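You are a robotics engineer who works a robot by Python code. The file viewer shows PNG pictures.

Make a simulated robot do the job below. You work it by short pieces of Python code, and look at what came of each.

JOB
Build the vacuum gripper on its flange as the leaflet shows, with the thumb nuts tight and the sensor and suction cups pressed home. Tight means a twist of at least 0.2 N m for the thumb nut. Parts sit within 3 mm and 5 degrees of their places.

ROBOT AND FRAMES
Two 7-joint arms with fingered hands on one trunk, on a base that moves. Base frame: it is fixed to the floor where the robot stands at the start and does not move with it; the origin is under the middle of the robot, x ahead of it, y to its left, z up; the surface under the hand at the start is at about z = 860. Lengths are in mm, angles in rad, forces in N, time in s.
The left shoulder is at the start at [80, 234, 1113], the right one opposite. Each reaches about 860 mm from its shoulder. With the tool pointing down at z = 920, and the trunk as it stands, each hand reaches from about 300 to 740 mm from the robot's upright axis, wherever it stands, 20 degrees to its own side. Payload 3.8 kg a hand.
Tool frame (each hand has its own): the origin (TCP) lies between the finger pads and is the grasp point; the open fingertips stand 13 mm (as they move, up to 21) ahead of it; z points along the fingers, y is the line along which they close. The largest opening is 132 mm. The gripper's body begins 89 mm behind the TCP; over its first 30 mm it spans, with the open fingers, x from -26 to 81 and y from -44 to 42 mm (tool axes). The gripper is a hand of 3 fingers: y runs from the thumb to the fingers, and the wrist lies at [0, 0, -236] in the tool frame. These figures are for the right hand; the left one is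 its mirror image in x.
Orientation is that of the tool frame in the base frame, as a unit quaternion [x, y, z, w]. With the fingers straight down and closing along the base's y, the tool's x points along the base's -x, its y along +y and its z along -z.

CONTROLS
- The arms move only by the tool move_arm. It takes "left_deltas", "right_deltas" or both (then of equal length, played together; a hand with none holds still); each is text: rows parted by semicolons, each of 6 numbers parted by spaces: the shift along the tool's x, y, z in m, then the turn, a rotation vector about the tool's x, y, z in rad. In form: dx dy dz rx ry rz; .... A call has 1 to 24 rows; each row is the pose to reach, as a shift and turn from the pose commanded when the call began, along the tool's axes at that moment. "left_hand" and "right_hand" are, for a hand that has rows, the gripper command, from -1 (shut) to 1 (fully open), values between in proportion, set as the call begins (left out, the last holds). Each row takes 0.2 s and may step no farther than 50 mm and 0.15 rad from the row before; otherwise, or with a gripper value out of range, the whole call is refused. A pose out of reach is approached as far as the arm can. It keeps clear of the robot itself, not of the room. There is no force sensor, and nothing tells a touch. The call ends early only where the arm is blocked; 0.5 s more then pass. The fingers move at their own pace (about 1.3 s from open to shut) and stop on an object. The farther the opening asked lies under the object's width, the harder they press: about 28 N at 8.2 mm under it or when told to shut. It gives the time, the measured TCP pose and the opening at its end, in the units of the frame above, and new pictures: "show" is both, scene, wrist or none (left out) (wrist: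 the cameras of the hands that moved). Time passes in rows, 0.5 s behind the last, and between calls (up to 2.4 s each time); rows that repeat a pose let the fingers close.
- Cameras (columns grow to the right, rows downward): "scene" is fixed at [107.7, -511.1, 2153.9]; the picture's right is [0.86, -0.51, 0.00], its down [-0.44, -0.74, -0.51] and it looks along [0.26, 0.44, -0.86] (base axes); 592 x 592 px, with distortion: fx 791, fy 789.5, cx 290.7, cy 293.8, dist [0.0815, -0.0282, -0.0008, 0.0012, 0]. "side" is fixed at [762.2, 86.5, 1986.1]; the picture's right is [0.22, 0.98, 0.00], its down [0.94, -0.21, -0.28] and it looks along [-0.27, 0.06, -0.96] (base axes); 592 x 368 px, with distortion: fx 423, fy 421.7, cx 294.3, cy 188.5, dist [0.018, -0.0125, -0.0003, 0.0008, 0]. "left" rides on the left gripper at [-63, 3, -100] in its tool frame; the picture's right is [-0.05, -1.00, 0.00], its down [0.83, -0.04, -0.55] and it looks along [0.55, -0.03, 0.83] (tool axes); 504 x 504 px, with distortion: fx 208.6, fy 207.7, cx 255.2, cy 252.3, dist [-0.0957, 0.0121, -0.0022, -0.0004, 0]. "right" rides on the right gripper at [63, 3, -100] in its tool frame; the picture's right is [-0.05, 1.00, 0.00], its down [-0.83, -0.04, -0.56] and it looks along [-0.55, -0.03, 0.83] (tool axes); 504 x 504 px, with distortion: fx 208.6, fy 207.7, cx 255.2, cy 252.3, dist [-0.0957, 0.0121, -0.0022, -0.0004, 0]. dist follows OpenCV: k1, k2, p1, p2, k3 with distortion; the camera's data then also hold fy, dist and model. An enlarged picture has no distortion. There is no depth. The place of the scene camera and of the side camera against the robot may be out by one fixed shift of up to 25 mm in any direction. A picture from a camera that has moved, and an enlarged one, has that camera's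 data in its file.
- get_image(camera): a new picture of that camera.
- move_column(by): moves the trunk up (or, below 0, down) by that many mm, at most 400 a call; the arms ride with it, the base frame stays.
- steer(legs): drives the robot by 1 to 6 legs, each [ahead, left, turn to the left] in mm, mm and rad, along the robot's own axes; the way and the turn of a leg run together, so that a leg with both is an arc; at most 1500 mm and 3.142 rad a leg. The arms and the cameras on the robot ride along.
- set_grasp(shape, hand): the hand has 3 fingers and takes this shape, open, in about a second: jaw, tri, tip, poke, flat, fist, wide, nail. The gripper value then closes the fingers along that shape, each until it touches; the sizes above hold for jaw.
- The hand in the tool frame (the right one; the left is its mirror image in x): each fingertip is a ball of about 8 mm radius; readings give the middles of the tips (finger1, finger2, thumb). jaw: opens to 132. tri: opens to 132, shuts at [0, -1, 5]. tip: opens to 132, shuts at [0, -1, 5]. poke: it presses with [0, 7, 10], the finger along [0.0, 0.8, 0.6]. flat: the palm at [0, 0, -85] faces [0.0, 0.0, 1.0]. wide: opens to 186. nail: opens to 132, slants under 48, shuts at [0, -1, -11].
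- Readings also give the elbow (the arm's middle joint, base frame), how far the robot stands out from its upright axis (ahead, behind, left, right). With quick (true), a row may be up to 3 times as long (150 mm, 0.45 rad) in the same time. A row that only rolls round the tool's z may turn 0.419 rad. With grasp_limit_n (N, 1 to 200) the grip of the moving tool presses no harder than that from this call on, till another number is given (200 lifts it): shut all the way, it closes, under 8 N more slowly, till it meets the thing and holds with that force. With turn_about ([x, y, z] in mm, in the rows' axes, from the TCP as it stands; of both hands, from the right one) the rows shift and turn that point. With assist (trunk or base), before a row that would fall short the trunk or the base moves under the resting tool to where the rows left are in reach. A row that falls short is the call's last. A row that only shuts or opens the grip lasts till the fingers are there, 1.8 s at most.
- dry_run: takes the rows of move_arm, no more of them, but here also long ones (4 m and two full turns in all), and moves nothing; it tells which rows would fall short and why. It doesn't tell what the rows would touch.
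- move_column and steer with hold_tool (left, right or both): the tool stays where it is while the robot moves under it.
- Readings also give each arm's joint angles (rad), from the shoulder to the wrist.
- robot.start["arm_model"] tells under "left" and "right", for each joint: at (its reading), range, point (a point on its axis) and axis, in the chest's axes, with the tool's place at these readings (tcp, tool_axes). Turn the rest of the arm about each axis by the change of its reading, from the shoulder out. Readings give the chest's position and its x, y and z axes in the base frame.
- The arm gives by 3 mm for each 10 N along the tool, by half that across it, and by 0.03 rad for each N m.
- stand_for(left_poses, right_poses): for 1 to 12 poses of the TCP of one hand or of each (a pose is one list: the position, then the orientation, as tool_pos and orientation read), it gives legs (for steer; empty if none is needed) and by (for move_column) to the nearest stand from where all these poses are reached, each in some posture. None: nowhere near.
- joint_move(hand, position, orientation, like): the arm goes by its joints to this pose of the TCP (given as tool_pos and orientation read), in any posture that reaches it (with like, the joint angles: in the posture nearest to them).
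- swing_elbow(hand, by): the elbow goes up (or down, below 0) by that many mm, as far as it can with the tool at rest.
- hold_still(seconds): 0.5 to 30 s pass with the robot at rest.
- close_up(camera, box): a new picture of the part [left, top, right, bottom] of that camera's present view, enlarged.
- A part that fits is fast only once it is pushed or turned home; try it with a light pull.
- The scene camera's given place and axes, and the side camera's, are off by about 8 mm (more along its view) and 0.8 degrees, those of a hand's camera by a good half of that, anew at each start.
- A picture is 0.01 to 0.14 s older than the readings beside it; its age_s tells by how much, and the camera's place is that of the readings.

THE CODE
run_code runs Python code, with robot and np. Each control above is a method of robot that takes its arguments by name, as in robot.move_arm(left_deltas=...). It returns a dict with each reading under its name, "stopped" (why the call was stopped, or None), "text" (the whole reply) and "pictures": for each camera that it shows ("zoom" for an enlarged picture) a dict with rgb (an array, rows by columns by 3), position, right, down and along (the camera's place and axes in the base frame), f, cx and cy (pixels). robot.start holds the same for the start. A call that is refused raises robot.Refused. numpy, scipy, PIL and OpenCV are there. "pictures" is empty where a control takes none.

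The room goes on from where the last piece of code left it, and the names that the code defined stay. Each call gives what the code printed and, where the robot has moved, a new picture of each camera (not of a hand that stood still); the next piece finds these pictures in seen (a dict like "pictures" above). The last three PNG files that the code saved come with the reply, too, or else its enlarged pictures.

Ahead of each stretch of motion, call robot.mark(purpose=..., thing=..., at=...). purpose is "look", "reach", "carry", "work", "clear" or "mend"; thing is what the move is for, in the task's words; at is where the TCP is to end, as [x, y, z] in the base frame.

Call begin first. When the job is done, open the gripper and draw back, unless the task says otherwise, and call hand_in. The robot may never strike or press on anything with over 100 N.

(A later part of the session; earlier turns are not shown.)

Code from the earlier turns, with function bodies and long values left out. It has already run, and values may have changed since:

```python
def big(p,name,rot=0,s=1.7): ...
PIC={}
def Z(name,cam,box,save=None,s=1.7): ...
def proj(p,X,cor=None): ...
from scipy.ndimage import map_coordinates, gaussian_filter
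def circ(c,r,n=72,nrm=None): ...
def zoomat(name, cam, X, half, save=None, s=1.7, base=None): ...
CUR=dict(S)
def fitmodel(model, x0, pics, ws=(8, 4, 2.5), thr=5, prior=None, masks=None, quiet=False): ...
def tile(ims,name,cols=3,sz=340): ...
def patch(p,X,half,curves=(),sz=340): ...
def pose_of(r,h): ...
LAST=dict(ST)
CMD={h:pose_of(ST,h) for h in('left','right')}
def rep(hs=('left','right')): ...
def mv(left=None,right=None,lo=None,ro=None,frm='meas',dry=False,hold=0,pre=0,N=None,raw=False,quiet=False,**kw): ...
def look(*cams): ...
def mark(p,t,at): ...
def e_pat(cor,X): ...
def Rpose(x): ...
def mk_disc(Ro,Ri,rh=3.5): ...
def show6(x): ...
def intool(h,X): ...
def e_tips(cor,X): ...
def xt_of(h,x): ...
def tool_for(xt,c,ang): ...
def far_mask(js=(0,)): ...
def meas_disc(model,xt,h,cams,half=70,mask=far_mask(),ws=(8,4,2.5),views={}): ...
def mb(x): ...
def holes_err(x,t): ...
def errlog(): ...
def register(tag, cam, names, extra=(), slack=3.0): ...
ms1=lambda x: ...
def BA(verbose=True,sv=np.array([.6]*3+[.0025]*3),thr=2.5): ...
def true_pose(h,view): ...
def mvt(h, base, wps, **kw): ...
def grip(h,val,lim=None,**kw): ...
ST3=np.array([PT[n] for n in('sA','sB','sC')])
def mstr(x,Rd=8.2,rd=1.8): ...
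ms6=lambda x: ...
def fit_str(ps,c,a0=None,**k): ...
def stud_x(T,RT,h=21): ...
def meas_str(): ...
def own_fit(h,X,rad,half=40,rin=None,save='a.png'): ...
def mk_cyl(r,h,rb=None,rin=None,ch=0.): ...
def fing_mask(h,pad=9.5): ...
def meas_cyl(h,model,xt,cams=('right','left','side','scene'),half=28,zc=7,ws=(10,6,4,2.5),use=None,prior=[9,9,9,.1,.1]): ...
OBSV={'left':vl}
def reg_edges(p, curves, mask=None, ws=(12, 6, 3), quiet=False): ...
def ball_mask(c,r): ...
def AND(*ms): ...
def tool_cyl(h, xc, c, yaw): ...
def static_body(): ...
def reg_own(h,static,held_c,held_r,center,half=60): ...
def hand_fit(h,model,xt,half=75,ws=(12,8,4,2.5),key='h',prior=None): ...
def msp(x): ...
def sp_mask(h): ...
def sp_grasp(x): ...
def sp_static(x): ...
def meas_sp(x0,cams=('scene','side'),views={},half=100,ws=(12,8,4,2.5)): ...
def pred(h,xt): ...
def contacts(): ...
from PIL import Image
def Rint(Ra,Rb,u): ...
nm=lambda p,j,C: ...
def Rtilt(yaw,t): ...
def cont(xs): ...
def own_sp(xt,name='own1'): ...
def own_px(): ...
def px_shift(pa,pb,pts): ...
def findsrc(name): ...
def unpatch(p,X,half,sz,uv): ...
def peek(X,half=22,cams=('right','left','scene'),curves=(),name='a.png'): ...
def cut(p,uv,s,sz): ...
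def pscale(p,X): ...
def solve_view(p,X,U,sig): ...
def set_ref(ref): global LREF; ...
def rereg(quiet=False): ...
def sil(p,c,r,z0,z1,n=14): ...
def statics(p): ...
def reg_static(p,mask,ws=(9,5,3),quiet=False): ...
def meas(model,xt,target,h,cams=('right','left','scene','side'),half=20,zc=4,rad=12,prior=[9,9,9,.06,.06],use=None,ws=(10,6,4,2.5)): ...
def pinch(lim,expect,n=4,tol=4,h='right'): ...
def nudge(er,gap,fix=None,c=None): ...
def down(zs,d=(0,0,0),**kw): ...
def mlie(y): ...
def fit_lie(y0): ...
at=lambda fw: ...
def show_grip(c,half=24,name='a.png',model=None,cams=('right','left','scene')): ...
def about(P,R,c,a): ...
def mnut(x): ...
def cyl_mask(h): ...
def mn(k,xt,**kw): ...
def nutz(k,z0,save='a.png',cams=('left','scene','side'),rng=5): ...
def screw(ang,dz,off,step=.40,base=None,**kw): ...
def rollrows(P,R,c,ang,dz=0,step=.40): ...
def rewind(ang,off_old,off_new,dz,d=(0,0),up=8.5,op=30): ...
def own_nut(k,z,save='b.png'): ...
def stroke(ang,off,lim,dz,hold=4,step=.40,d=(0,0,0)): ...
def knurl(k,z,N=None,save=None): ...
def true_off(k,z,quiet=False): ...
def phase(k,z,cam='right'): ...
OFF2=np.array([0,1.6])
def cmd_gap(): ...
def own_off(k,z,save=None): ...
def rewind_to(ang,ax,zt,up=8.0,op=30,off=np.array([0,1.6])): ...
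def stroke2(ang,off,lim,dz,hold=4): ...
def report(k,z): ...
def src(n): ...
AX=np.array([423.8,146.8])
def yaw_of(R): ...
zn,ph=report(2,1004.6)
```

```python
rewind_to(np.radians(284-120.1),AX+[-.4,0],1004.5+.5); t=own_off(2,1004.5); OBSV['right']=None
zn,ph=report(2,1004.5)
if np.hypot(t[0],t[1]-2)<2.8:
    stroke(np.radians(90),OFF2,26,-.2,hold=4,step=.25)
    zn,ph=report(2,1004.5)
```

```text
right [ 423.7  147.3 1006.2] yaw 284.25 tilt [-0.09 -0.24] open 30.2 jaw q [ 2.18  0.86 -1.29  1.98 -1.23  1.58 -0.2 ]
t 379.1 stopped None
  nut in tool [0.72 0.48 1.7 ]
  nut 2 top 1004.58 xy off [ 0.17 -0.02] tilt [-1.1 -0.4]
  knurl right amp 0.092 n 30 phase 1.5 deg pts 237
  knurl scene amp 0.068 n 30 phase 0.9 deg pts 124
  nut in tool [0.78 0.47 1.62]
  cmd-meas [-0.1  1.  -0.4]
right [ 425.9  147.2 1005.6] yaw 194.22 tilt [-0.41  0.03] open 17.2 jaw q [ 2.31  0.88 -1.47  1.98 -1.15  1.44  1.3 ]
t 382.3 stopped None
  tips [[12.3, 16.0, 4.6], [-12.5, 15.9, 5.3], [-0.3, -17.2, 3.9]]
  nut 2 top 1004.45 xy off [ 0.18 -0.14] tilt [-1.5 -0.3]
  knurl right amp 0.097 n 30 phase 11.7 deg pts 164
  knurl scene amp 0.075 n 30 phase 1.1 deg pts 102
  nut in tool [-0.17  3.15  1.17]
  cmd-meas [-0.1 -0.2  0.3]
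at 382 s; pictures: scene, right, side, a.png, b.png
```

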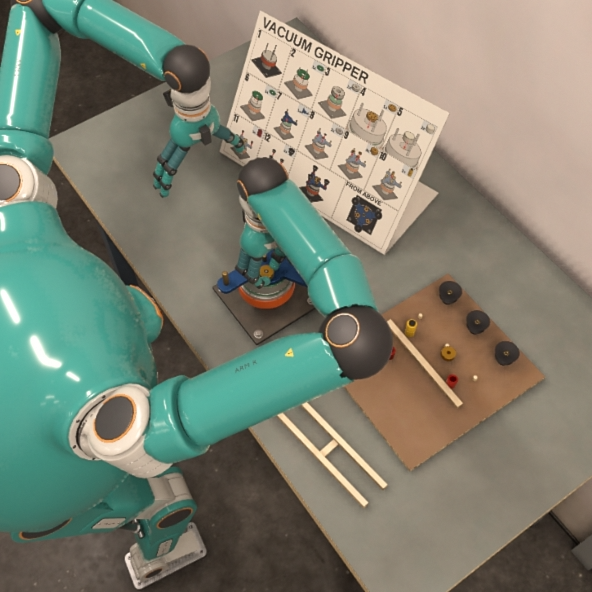

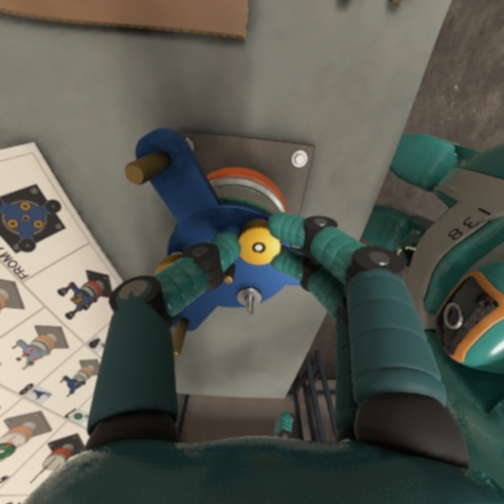

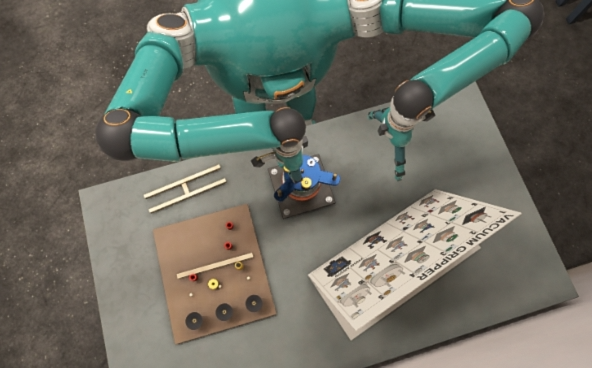

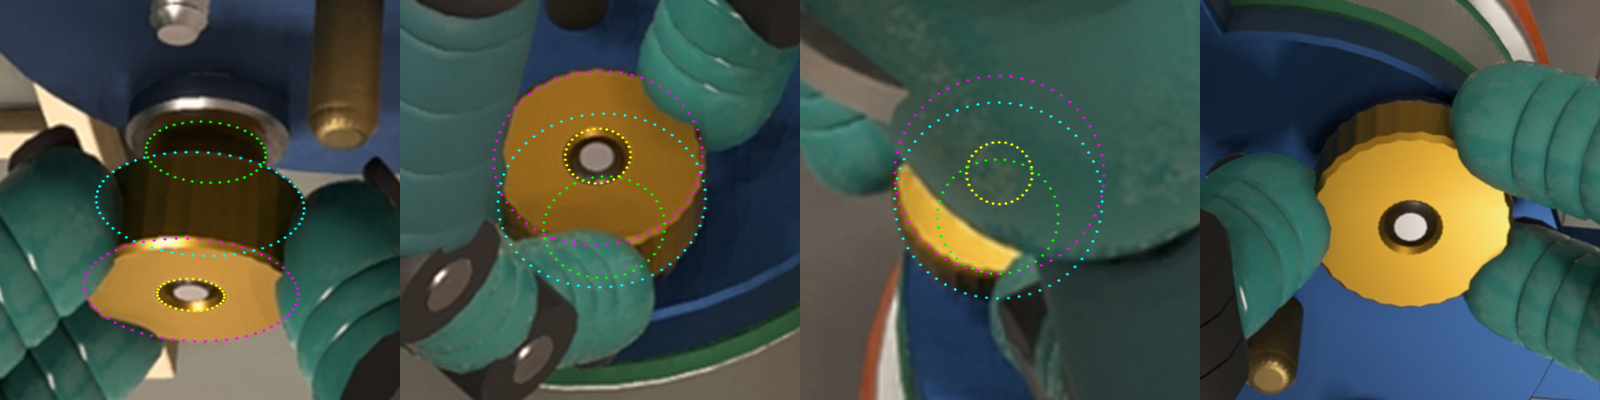

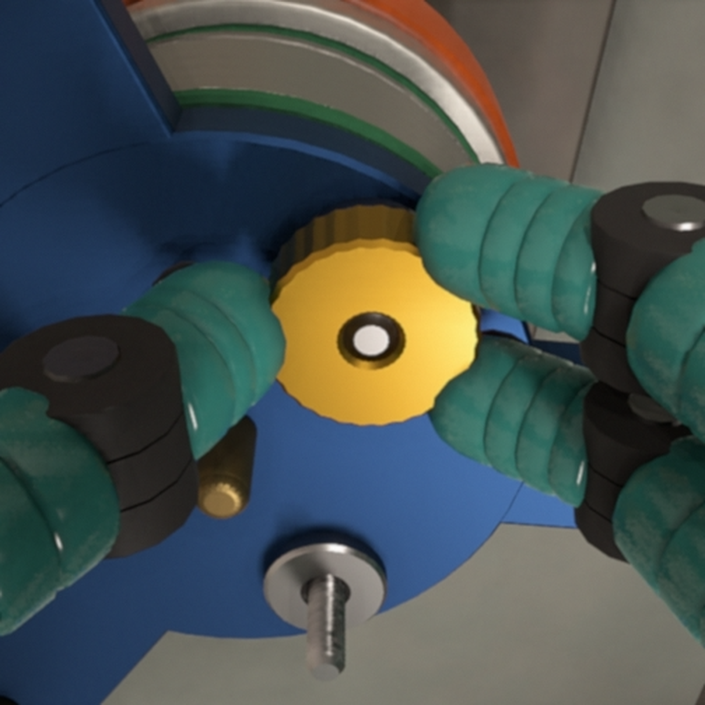

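```python
look('left','scene'); pL0=Z('a_','left',[int(v) for v in np.r_[proj(CUR['left'],ST3[2])[0]-22,proj(CUR['left'],ST3[2])[0]+22]])
stroke(np.radians(30),OFF2,26,0,hold=0,step=.2)
zn,ph=report(2,1004.5)
pL1=Z('b_','left',[int(v) for v in np.r_[proj(CUR['left'],ST3[2])[0]-22,proj(CUR['left'],ST3[2])[0]+22]])
tile([Image.fromarray(pL0['rgb']),Image.fromarray(pL1['rgb'])],'c.png',2,500)
```

```text
right [ 425.   145.4 1005.5] yaw 164.31 tilt [-0.14  0.18] open 17.4 jaw q [ 2.36  0.89 -1.53  1.98 -1.12  1.4   1.8 ]
t 384.0 stopped None
  tips [[12.3, 16.0, 4.6], [-12.5, 15.9, 5.3], [-0.3, -17.2, 3.9]]
  nut 2 top 1004.48 xy off [ 0.23 -0.18] tilt [-1.4 -0.3]
  knurl right amp 0.087 n 30 phase 7.2 deg pts 162
  knurl scene amp 0.079 n 30 phase 6.5 deg pts 89
  nut in tool [-1.54  2.25  1.03]
  cmd-meas [0.7 0.8 0.4]
Traceback (most recent call last):
  File "code203", line 6, in <module>
    tile([Image.fromarray(pL0['rgb']),Image.fromarray(pL1['rgb'])],'c.png',2,500)
    ~~~~^^^^^^^^^^^^^^^^^^^^^^^^^^^^^^^^^^^^^^^^^^^^^^^^^^^^^^^^^^^^^^^^^^^^^^^^^
  File "code10", line 7, in tile
    for i,m in enumerate(ims): T[i//cols*sz:i//cols*sz+sz,i%cols*sz:i%cols*sz+sz]=cv2.resize(m,(sz,sz),interpolation=cv2.INTER_AREA if m.shape[0]>sz else cv2.INTER_CUBIC)
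                                                                                                                                       ^^^^^^^
AttributeError: 'Image' object has no attribute 'shape'. Did you mean: 'save'?
at 384 s; pictures: scene, right, side, a.png, b.png
```

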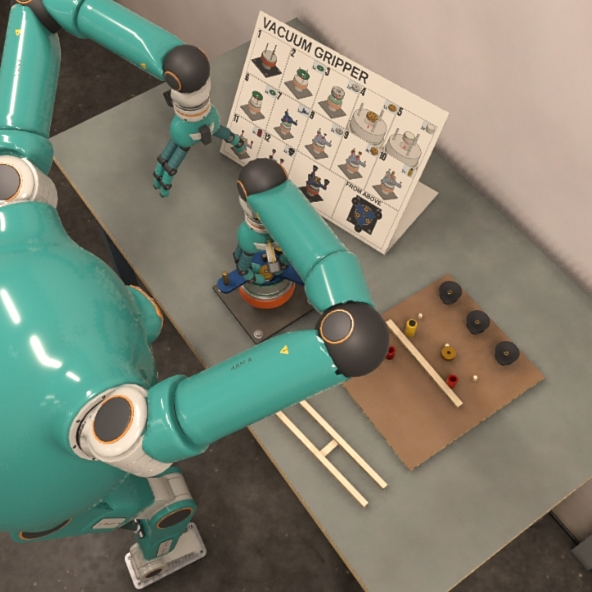

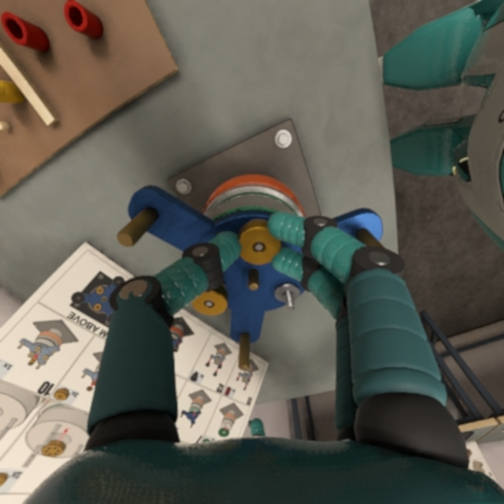

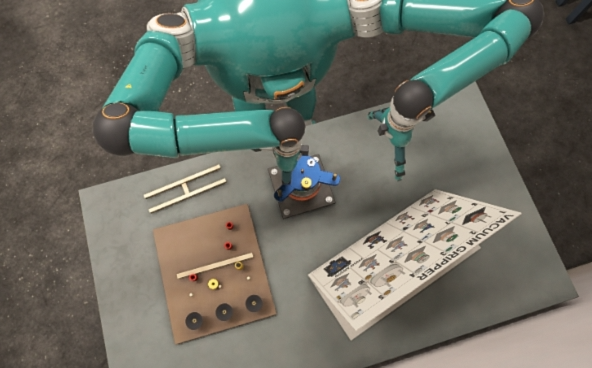

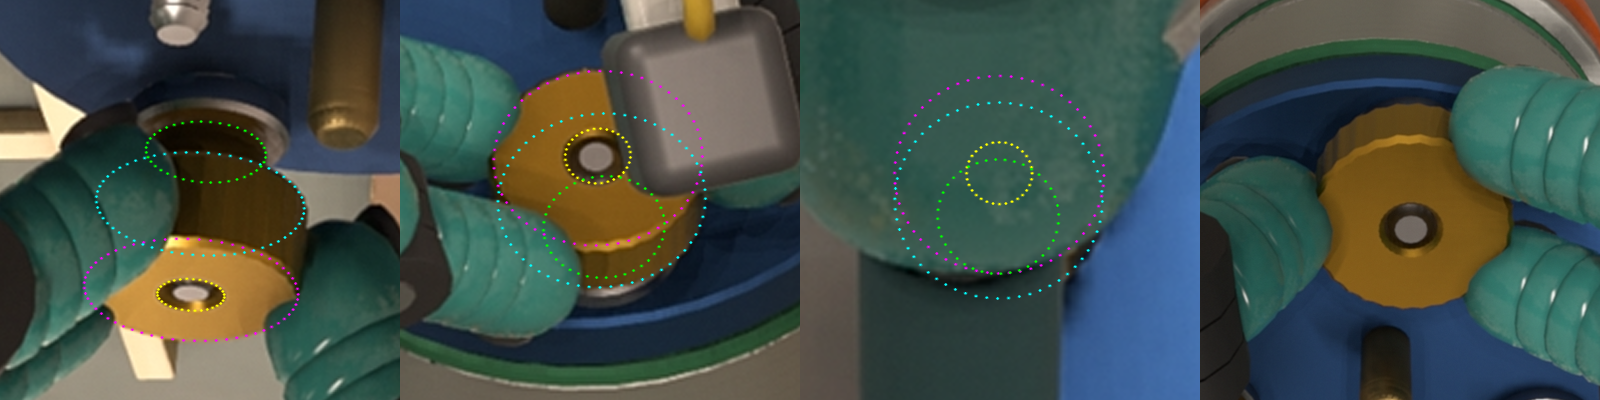

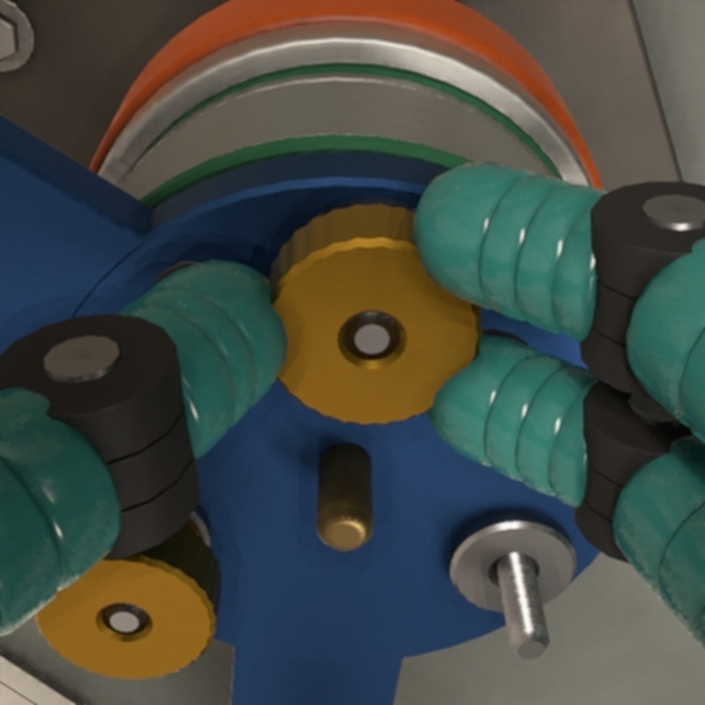

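```python
def lag(): return round((yaw_of(pose_of(LAST,'right')[1])-yaw_of(CMD['right'][1])+180)%360-180,2)
def lag2():
    # lag from the dry run's own commanded pose is not given; use joints: fk of readings against the command
    return LAST['right_joint angles']
print('lag before',lag(),lag2())
stroke(np.radians(27),OFF2,26,0,hold=0,step=.2); print('lag',lag(),lag2())
zn,ph=report(2,1004.5)
```

```text
lag before 0.35 [2.361, 0.888, -1.529, 1.979, -1.124, 1.401, 1.805]
right [ 424.6  144.1 1005. ] yaw 137.28 tilt [-0.26  0.01] open 17.4 jaw q [ 2.43  0.89 -1.61  1.98 -1.08  1.34  2.25]
t 385.2 stopped None
  tips [[12.3, 16.0, 4.6], [-12.5, 15.9, 5.3], [-0.3, -17.2, 3.9]]
lag 0.32 [2.429, 0.892, -1.611, 1.979, -1.08, 1.344, 2.248]
  nut 2 top 1004.18 xy off [ 0.16 -0.14] tilt [-0.9 -2.3]
  knurl right amp 0.094 n 30 phase 5.8 deg pts 149
  knurl scene amp 0.051 n 30 phase 6.4 deg pts 144
  nut in tool [-1.91  2.58  0.83]
  cmd-meas [0.2 1.1 0.9]
at 385 s; pictures: scene, right, side, a.png, b.png
```

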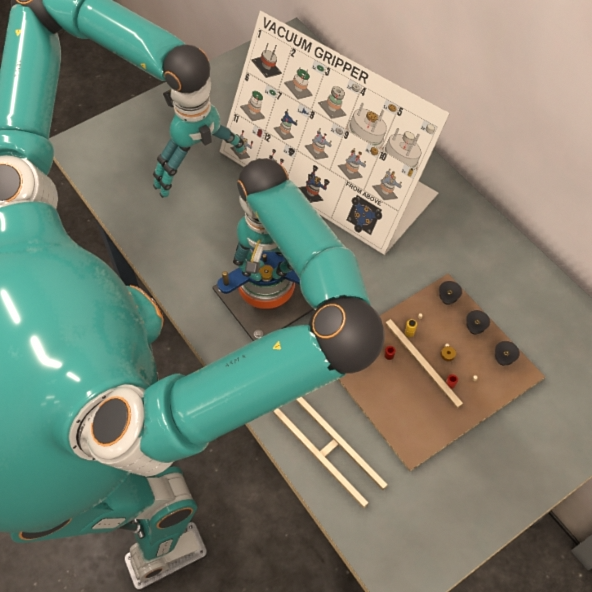

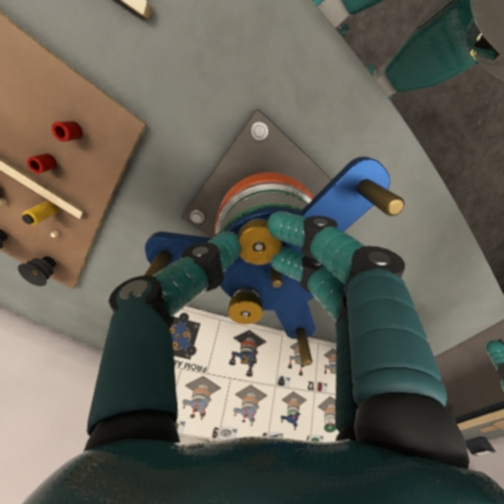

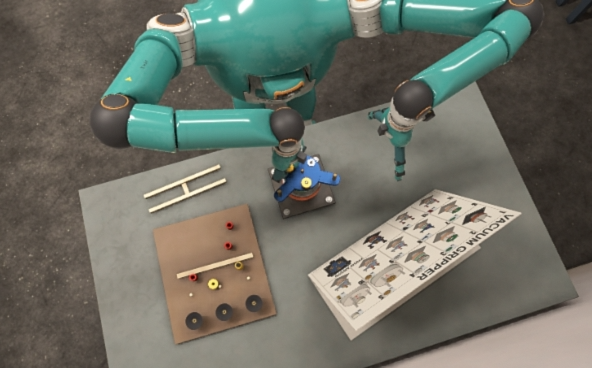

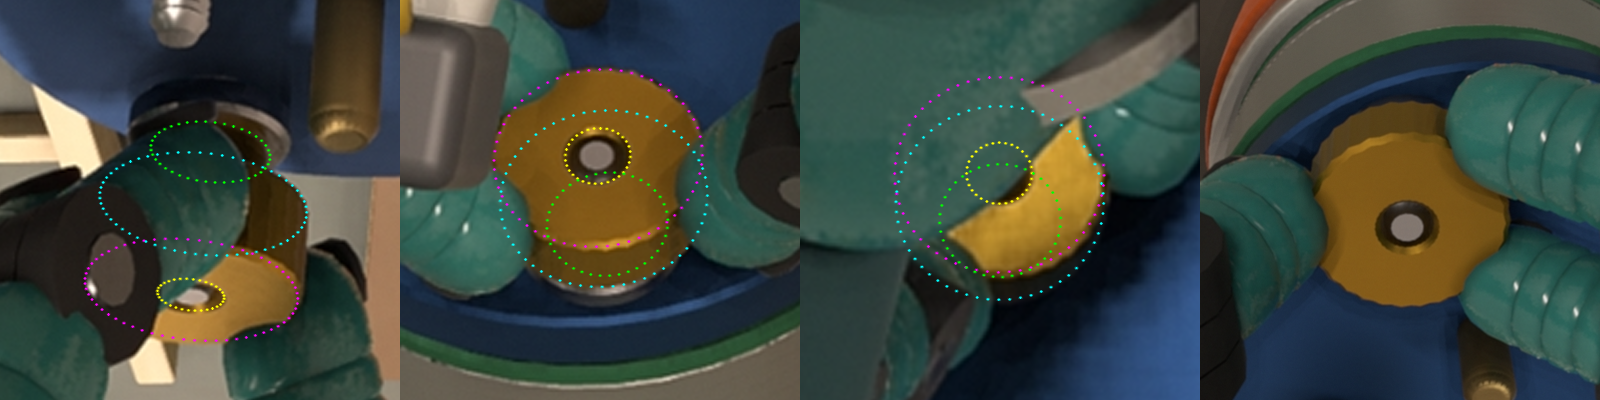

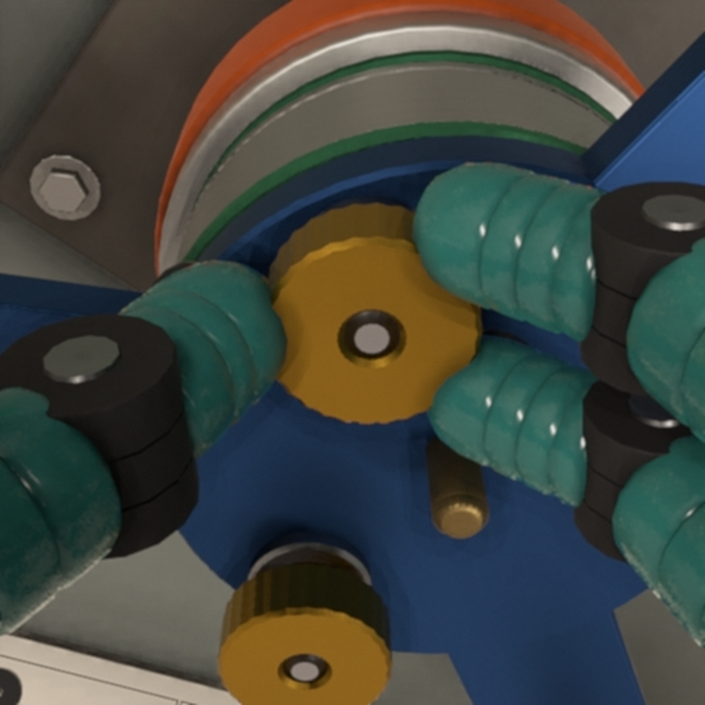

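```python
def sink(k,cam='right',n=3,save=None,z=1004.5):
    out=[]
    for i in range(n):
        look(cam); c=np.r_[ST3[k][:2],z]; p=zoomat('sk',cam,c,14); p['view']=OBSV['left'] if cam=='left' else None
        g=gaussian_filter(p['rgb'].astype(float),(1.,1.,0))
        # find the bright stud tip near the centre
        G=np.sqrt((np.gradient(g,axis=0)**2+np.gradient(g,axis=1)**2).sum(2)); G=np.minimum(G,25); best=None
        for dx in np.arange(-4,4.1,.25):
            for dy in np.arange(-4,4.1,.25):
                U=proj(p,np.r_[circ(c+[dx,dy,-.4],1.85,20),circ(c+[dx,dy,0],3.9,20)]); sc=map_coordinates(G,[U[:,1],U[:,0]],order=1).mean()
                if best is None or sc>best[0]: best=(sc,dx,dy)
        m=lambda y:[circ(np.r_[y[:2],1004.1],y[3],40),circ(np.r_[y[:2],y[2]],y[4],60)]
        y=fitmodel(m,[c[0]+best[1],c[1]+best[2],z,1.85,3.9],[p],ws=(4,2.5,2),quiet=True); out.append(y)
    out=np.array(out); print('  sink',k,cam,out[:,2].round(2),'radii',out[:,3:].mean(0).round(2))
    if save: return patch(p,np.r_[y[:2],z],7,m(y),400)
ims=[sink(2,'right',save=1),sink(0,'right',save=1),sink(2,'scene',save=1),sink(0,'scene',save=1),sink(0,'left',save=1)]
tile(ims,'a.png',3,400)
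```

```text
sink 2 right [1004.21 1004.21 1004.21] radii [2.01 4.03]
  sink 0 right [1004.23 1004.23 1004.23] radii [2.02 4.01]
  sink 2 scene [1004.23 1004.22 1004.22] radii [2.01 4.01]
  sink 0 scene [1004.47 1004.36 1004.36] radii [1.66 3.55]
  sink 0 left [1004.24 1004.25 1004.25] radii [1.99 3.99]
at 385 s; pictures: a.png
```

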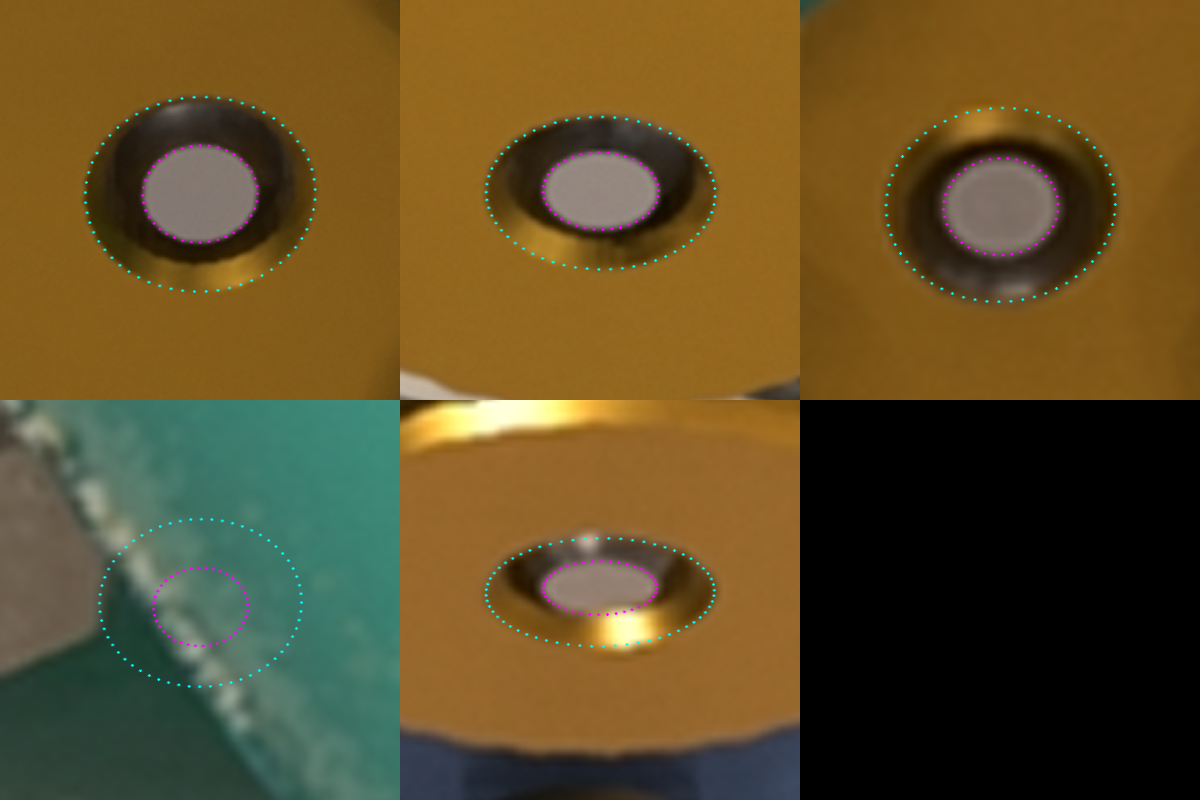

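```python
stroke(np.radians(20),OFF2,26,0,hold=0,step=.2); print('lag',lag())
sink(2,'right',1); sink(2,'scene',2); OBSV['right']=None; true_off(2,1004.4,quiet=True); phase(2,1004.4); phase(2,1004.4,'scene')
```

```text
right [ 423.5  144.8 1006.7] yaw 117.29 tilt [-0.08 -0.14] open 17.4 jaw q [ 2.47  0.89 -1.66  1.98 -1.06  1.31  2.58]
t 386.1 stopped None
  tips [[12.3, 16.0, 4.6], [-12.5, 15.9, 5.3], [-0.3, -17.2, 3.9]]
lag 0.33
  sink 2 right [1004.18] radii [2.02 4.05]
  sink 2 scene [1003.13 1003.13] radii [2.01 3.48]
  knurl right amp 0.090 n 30 phase 10.7 deg pts 149
  knurl scene amp 0.042 n 30 phase 10.9 deg pts 127
at 386 s; pictures: scene, right, side, 1905_zoom.png, 1907_zoom.png, 1909_zoom.png
```

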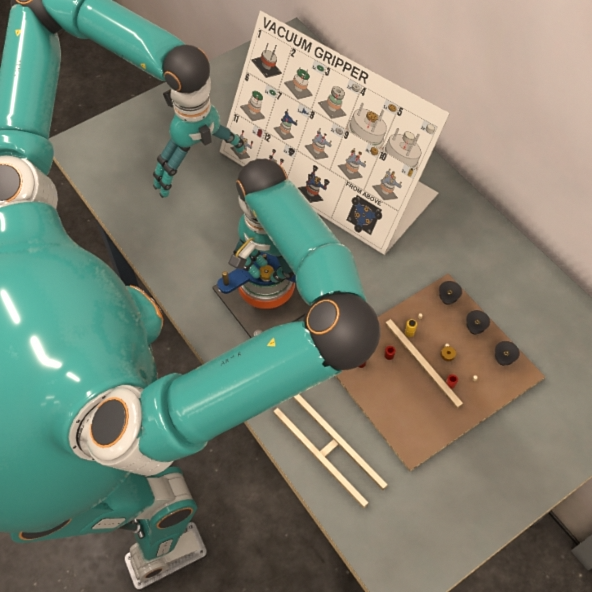

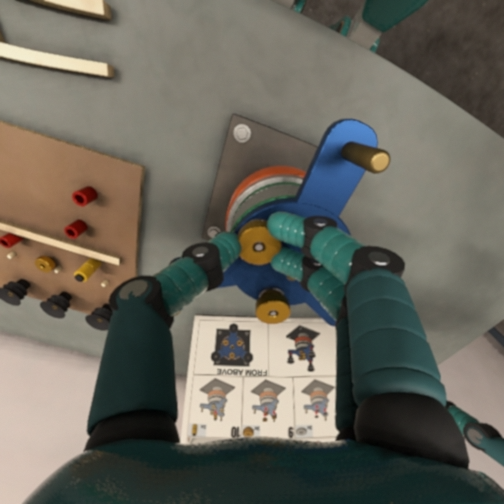

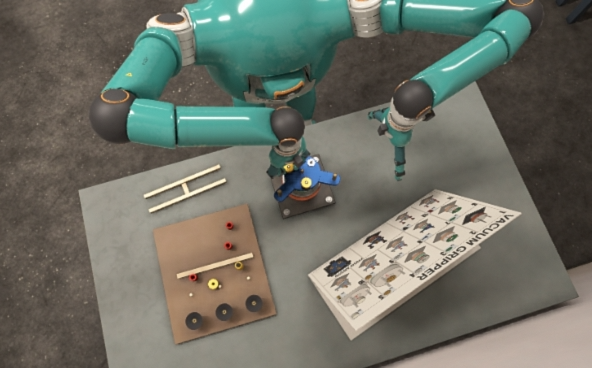

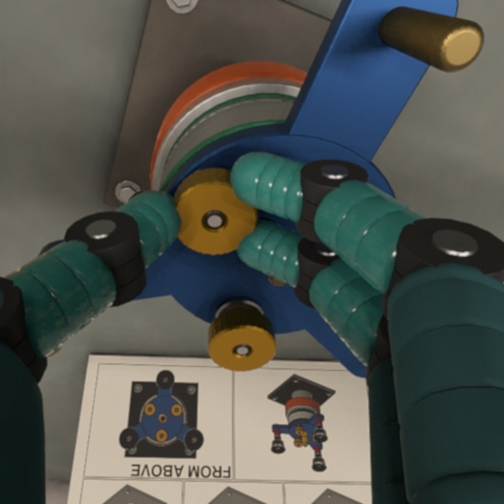

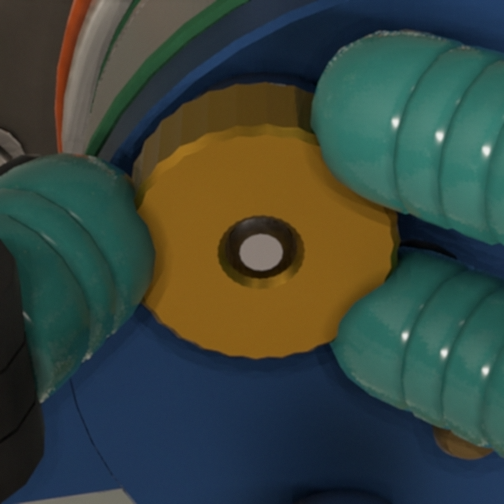

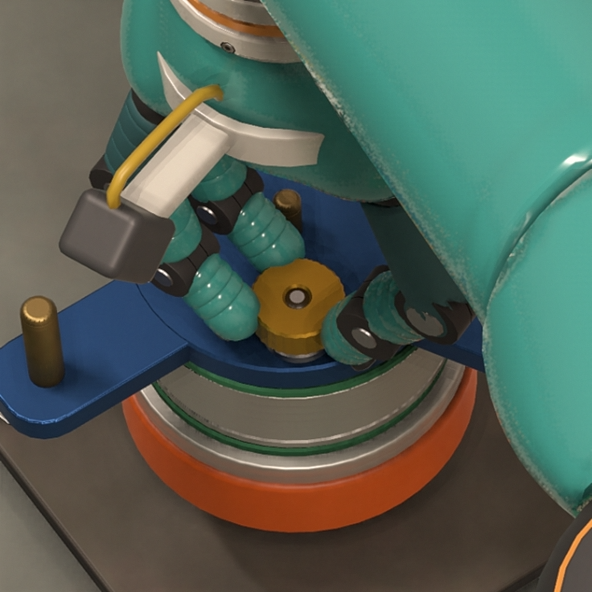

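```python
import os,glob
print(os.getcwd()); fs=sorted(glob.glob('*_zoom.png')); print(len(fs),fs[-5:])
print(PIC['sk'].keys()); print({k:v for k,v in PIC['sk'].items() if k not in('rgb','_gm')})
```

```text
/workdir/runs/start0
0 []
dict_keys(['position', 'right', 'down', 'along', 'f', 'cx', 'cy', 'age_s', 'rgb', 'cam', 'view', '_R', '_g'])
{'position': array([ 107.7, -511.1, 2153.9]), 'right': array([ 0.862 , -0.5069,  0.    ]), 'down': array([-0.4373, -0.7436, -0.5058]), 'along': array([ 0.2564,  0.436 , -0.8626]), 'f': 4974.3, 'cx': 451.2, 'cy': 439.4, 'age_s': 0.044, 'cam': 'scene', 'view': None, '_R': array([[ 0.86199778, -0.50691205, -0.00000188],
       [-0.43728546, -0.74359673, -0.50581155],
       [ 0.25640057,  0.43600926, -0.862644  ]]), '_g': array([[[116.40907814, 111.21460439,  97.42531723],
        [116.21736625, 111.05857677,  97.68276646],
        [116.19685813, 110.79905611,  97.6982445 ],
        ...,
        [ 90.70517534, 161.17691654, 143.31995627],
        [ 90.72173288, 161.02210146, 143.69321   ],
        [ 90.72606675, 160.98937371, 143.7950201 ]],

       [[117.16482699, 111.70560604,  97.86975723],
        [116.7451804 , 111.29615489,  97.79697514],
        [116.76082562, 111.06221054,  97.86873612],
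        ...,
        [ 90.18196051, 161.19342706, 143.50672797],
        [ 90.18666991, 161.07334408, 143.64081743],
        [ 90.2241183 , 160.87687126, 143.59480639]],

       [[117.54520119, 111.97724535,  98.36827505],
        [117.29588099, 111.5665911 ,  98.2370022 ],
        [117.46313739, 111.5422374 ,  98.34183078],
        ...,
        [ 89.82618616, 161.58812971, 143.86158314],
        [ 89.74904175, 161.21615433, 143.68616145],
        [ 89.80376645, 160.62939675, 143.62156046]],

       ...,

       [[126.77764808, 120.63691076, 106.48717088],
        [125.92115859, 120.0417875 , 106.15062866],
        [124.56143271, 119.09647068, 105.45863247],
        ...,
        [ 86.75616801,  79.53610172,  74.40490989],
        [ 87.30483615,  80.16205541,  75.14520628],
        [ 88.00796081,  80.8139083 ,  75.79743958]],

       [[127.06216883, 120.93798864, 106.92206998],
        [126.39405618, 120.59138849, 106.58622648],
        [125.24552091, 119.84771928, 105.85881606],
        ...,
        [ 86.80082996,  79.36350132,  74.64699386],
        [ 87.3403665 ,  80.1573794 ,  75.4991798 ],
        [ 88.11133013,  81.07809223,  76.20774446]],

       [[127.61792318, 120.97583881, 106.95977888],
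        [127.08811715, 120.74779576, 106.58702041],
        [126.06973156, 120.30909608, 105.96384375],
        ...,
        [ 87.24071505,  79.58730524,  74.7472411 ],
        [ 87.75449058,  80.51533482,  75.69621179],
        [ 88.44767193,  81.42518927,  76.49326255]]], shape=(592, 592, 3))}
at 386 s; pictures: none, as the robot has not moved
```

```python
def fine(k,z=1004.4):
    sink(k,'right',1); OBSV['right']=None; true_off(k,z,quiet=True); a=phase(k,z); b=phase(k,z,'scene'); OBSV['right']=None; look('right'); return Z('w_e','right',[215,200,305,290])
q0=fine(2)
stroke(np.radians(5),OFF2,26,0,hold=0,step=.2); print('lag',lag())
q1=fine(2)
tile([q0['rgb'],q1['rgb'],np.clip(128+3*(q1['rgb'].astype(int)-q0['rgb']),0,255).astype(np.uint8)],'a.png',3,504)
```

```text
sink 2 right [1004.18] radii [2.02 4.05]
  knurl right amp 0.096 n 30 phase 10.8 deg pts 148
  knurl scene amp 0.050 n 30 phase 10.7 deg pts 124
right [ 423.3  144.8 1006.8] yaw 112.60 tilt [-0.36  0.04] open 17.4 jaw q [ 2.48  0.89 -1.67  1.98 -1.05  1.31  2.66]
t 386.8 stopped None
  tips [[12.3, 16.0, 4.6], [-12.5, 15.9, 5.3], [-0.3, -17.2, 3.9]]
lag 0.63
  sink 2 right [1004.17] radii [2.02 4.05]
  knurl right amp 0.065 n 30 phase 5.8 deg pts 152
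  knurl scene amp 0.068 n 30 phase 5.9 deg pts 122
at 387 s; pictures: scene, right, side, a.png
```

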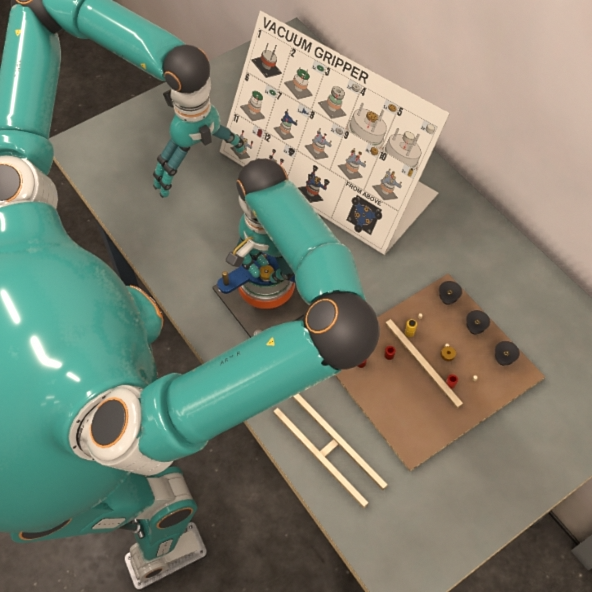

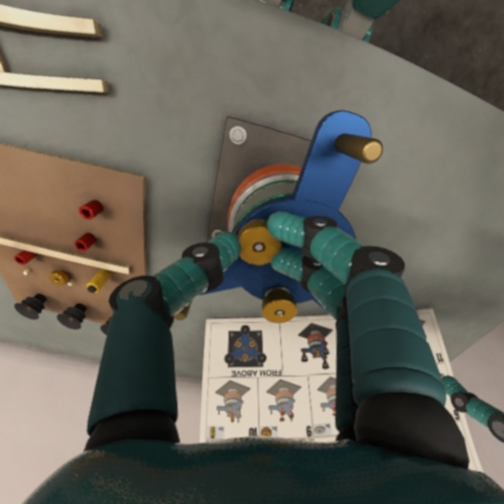

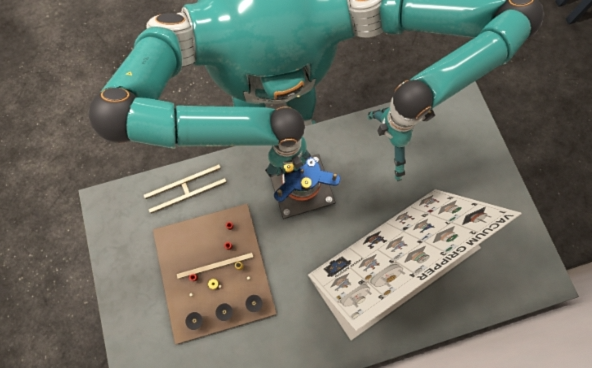

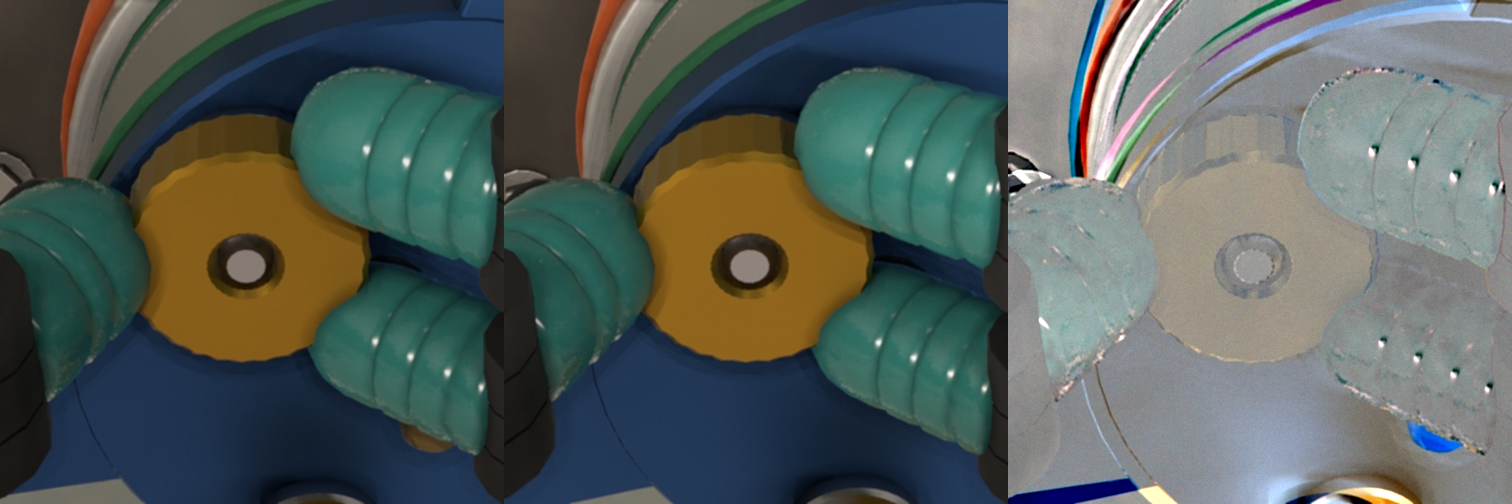

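```python
rewind_to(np.radians(216-112),AX+[-.3,-.3],1004.4+.3); print('lag',lag()); t=own_off(2,1004.4); q0=fine(2)
if np.hypot(t[0],t[1]-2)<2.8:
    stroke(np.radians(63),OFF2,26,-.1,hold=4,step=.25); print('lag',lag()); q1=fine(2)
    tile([q0['rgb'],q1['rgb']],'a.png',2,504)
```

```text
right [ 425.9  148.5 1006.6] yaw 216.00 tilt [ 0. -0.] open 30.4 jaw q [ 2.25  0.87 -1.4   1.98 -1.18  1.49  0.95]
t 390.0 stopped None
lag 0.04
  nut in tool [1.2  3.05 2.2 ]
  sink 2 right [1004.14] radii [2.   3.96]
  knurl right amp 0.095 n 30 phase 6.7 deg pts 238
  knurl scene amp 0.047 n 30 phase 5.8 deg pts 51
right [ 424.1  140.9 1005.5] yaw 153.09 tilt [-0.26 -0.02] open 16.5 jaw q [ 2.37  0.9  -1.54  1.99 -1.12  1.4   2.  ]
t 392.8 stopped None
  tips [[11.2, 7.7, 2.1], [-12.5, 19.2, 5.6], [0.0, -15.0, 3.4]]
lag 0.12
  sink 2 right [1004.14] radii [2.01 4.03]
  knurl right amp 0.083 n 30 phase 7.1 deg pts 129
  knurl scene amp 0.180 n 30 phase 4.0 deg pts 56
at 393 s; pictures: scene, right, side, a.png
```

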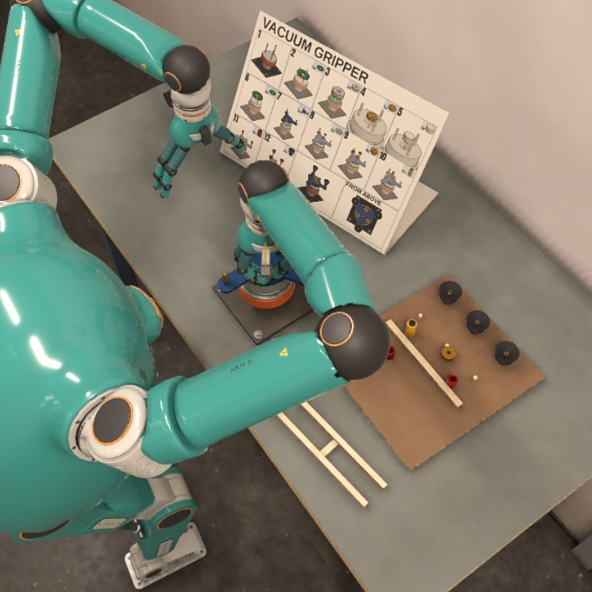

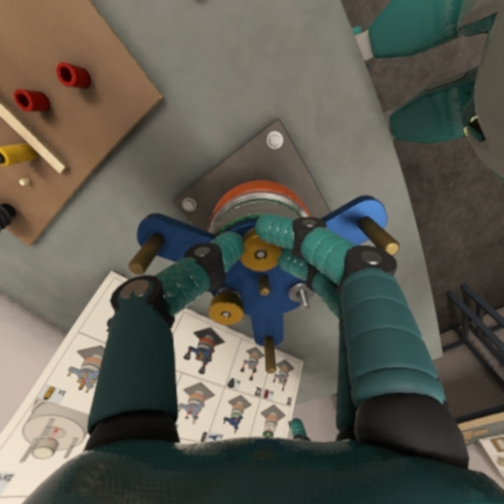

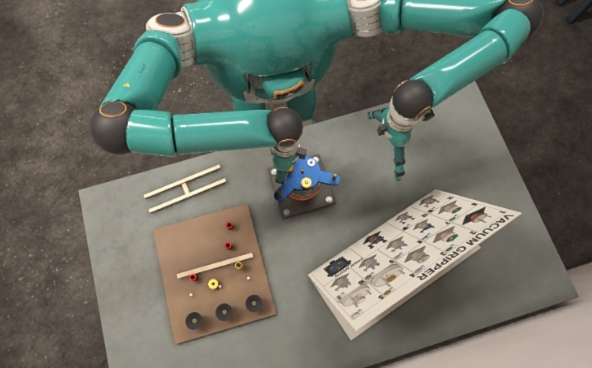

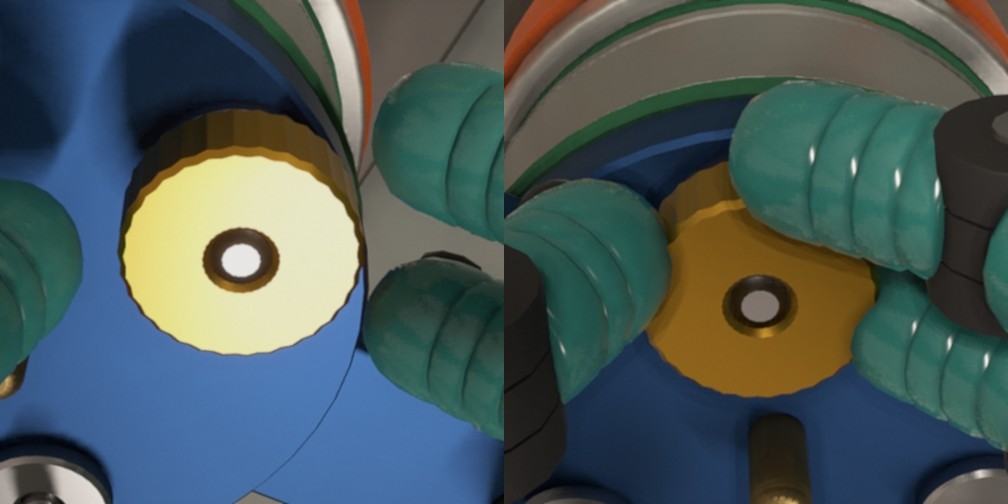

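```python
rewind_to(np.radians(210-153),AX+[-.3,-.3],1004.4+.3); t=own_off(2,1004.4); true_off(2,1004.4); OBSV['right']=None
pinch(200,17,5); print('lag',lag(),cmd_gap().round(1)); q0=fine(2); big(q0,'a.png',0,1)
```

```text
right [ 425.1  147.3 1004.2] yaw 210.16 tilt [-0.26  0.02] open 31.2 jaw q [ 2.3   0.88 -1.43  1.97 -1.16  1.48  1.04]
t 396.5 stopped None
  nut in tool [ 1.69  0.55 -0.2 ]
  nut in tool (true) [0.61 0.34 1.37] hand corr [-1.1 -0.3  1.6]
right [ 425.5  147.1 1005.2] yaw 210.16 tilt [-0.37 -0.18] open 19.3 jaw q [ 2.29  0.88 -1.43  1.97 -1.16  1.48  1.04]
t 398.6 stopped None
  tips [[11.2, 14.5, 5.2], [-12.0, 15.8, 5.0], [-0.1, -16.6, 3.0]]
lag 0.19 [-0.4 -0.1  0.8]
  sink 2 right [1004.14] radii [2.04 4.05]
  knurl right amp 0.093 n 30 phase 6.2 deg pts 141
  knurl scene amp 0.025 n 30 phase 4.1 deg pts 46
at 399 s; pictures: scene, right, side, a.png
```

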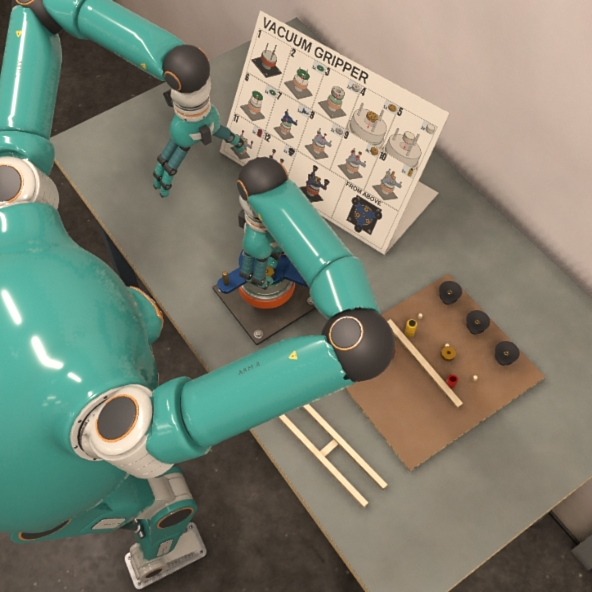

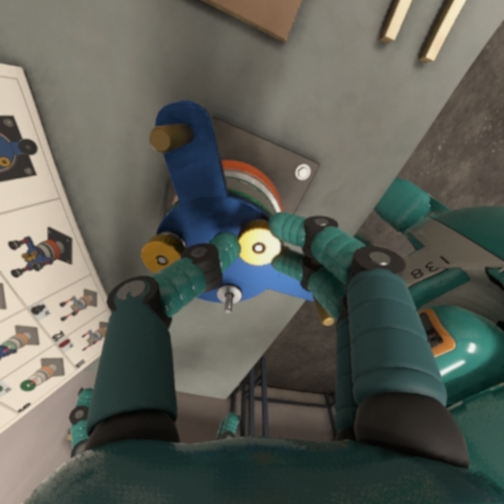

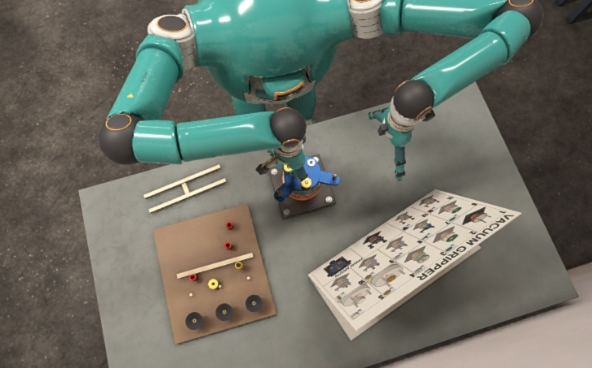

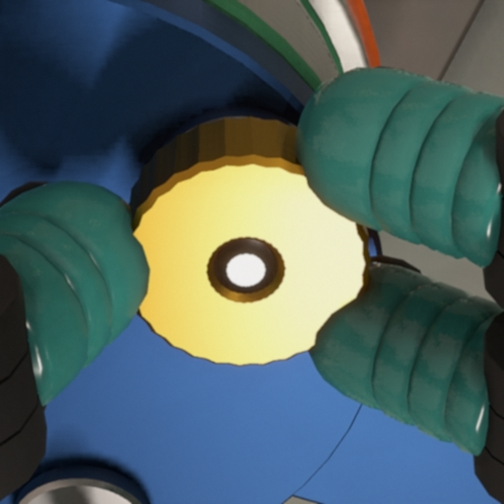

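```python
def twist(deg,n,off=OFF2):
    Pc,Rc_=CMD['right']; c=Pc+Rc_@np.r_[off,0]
    mv(right=[about(Pc,Rc_,c,-np.radians(deg)*(i+1)/n) for i in range(n)],frm='cmd',raw=True); print('  tips',LAST['right_fingertips'],'lag',lag(),'gap',cmd_gap().round(1))
twist(9,2); q1=fine(2)
tile([q0['rgb'],q1['rgb'],np.clip(128+3*(q1['rgb'].astype(int)-q0['rgb']),0,255).astype(np.uint8)],'a.png',3,504)
```

```text
right [ 425.2  146.2 1005.3] yaw 201.35 tilt [-0.38  0.26] open 19.1 jaw q [ 2.31  0.89 -1.44  1.98 -1.15  1.46  1.19]
t 399.3 stopped None
  tips [[12.0, 14.1, 3.6], [-12.0, 15.8, 5.0], [-0.1, -16.6, 3.0]] lag 0.39 gap [0.3 0.7 0.5]
  sink 2 right [1004.13] radii [2.03 4.04]
  knurl right amp 0.094 n 30 phase 6.1 deg pts 144
  knurl scene amp 0.069 n 30 phase 5.4 deg pts 52
at 399 s; pictures: scene, right, side, a.png
```

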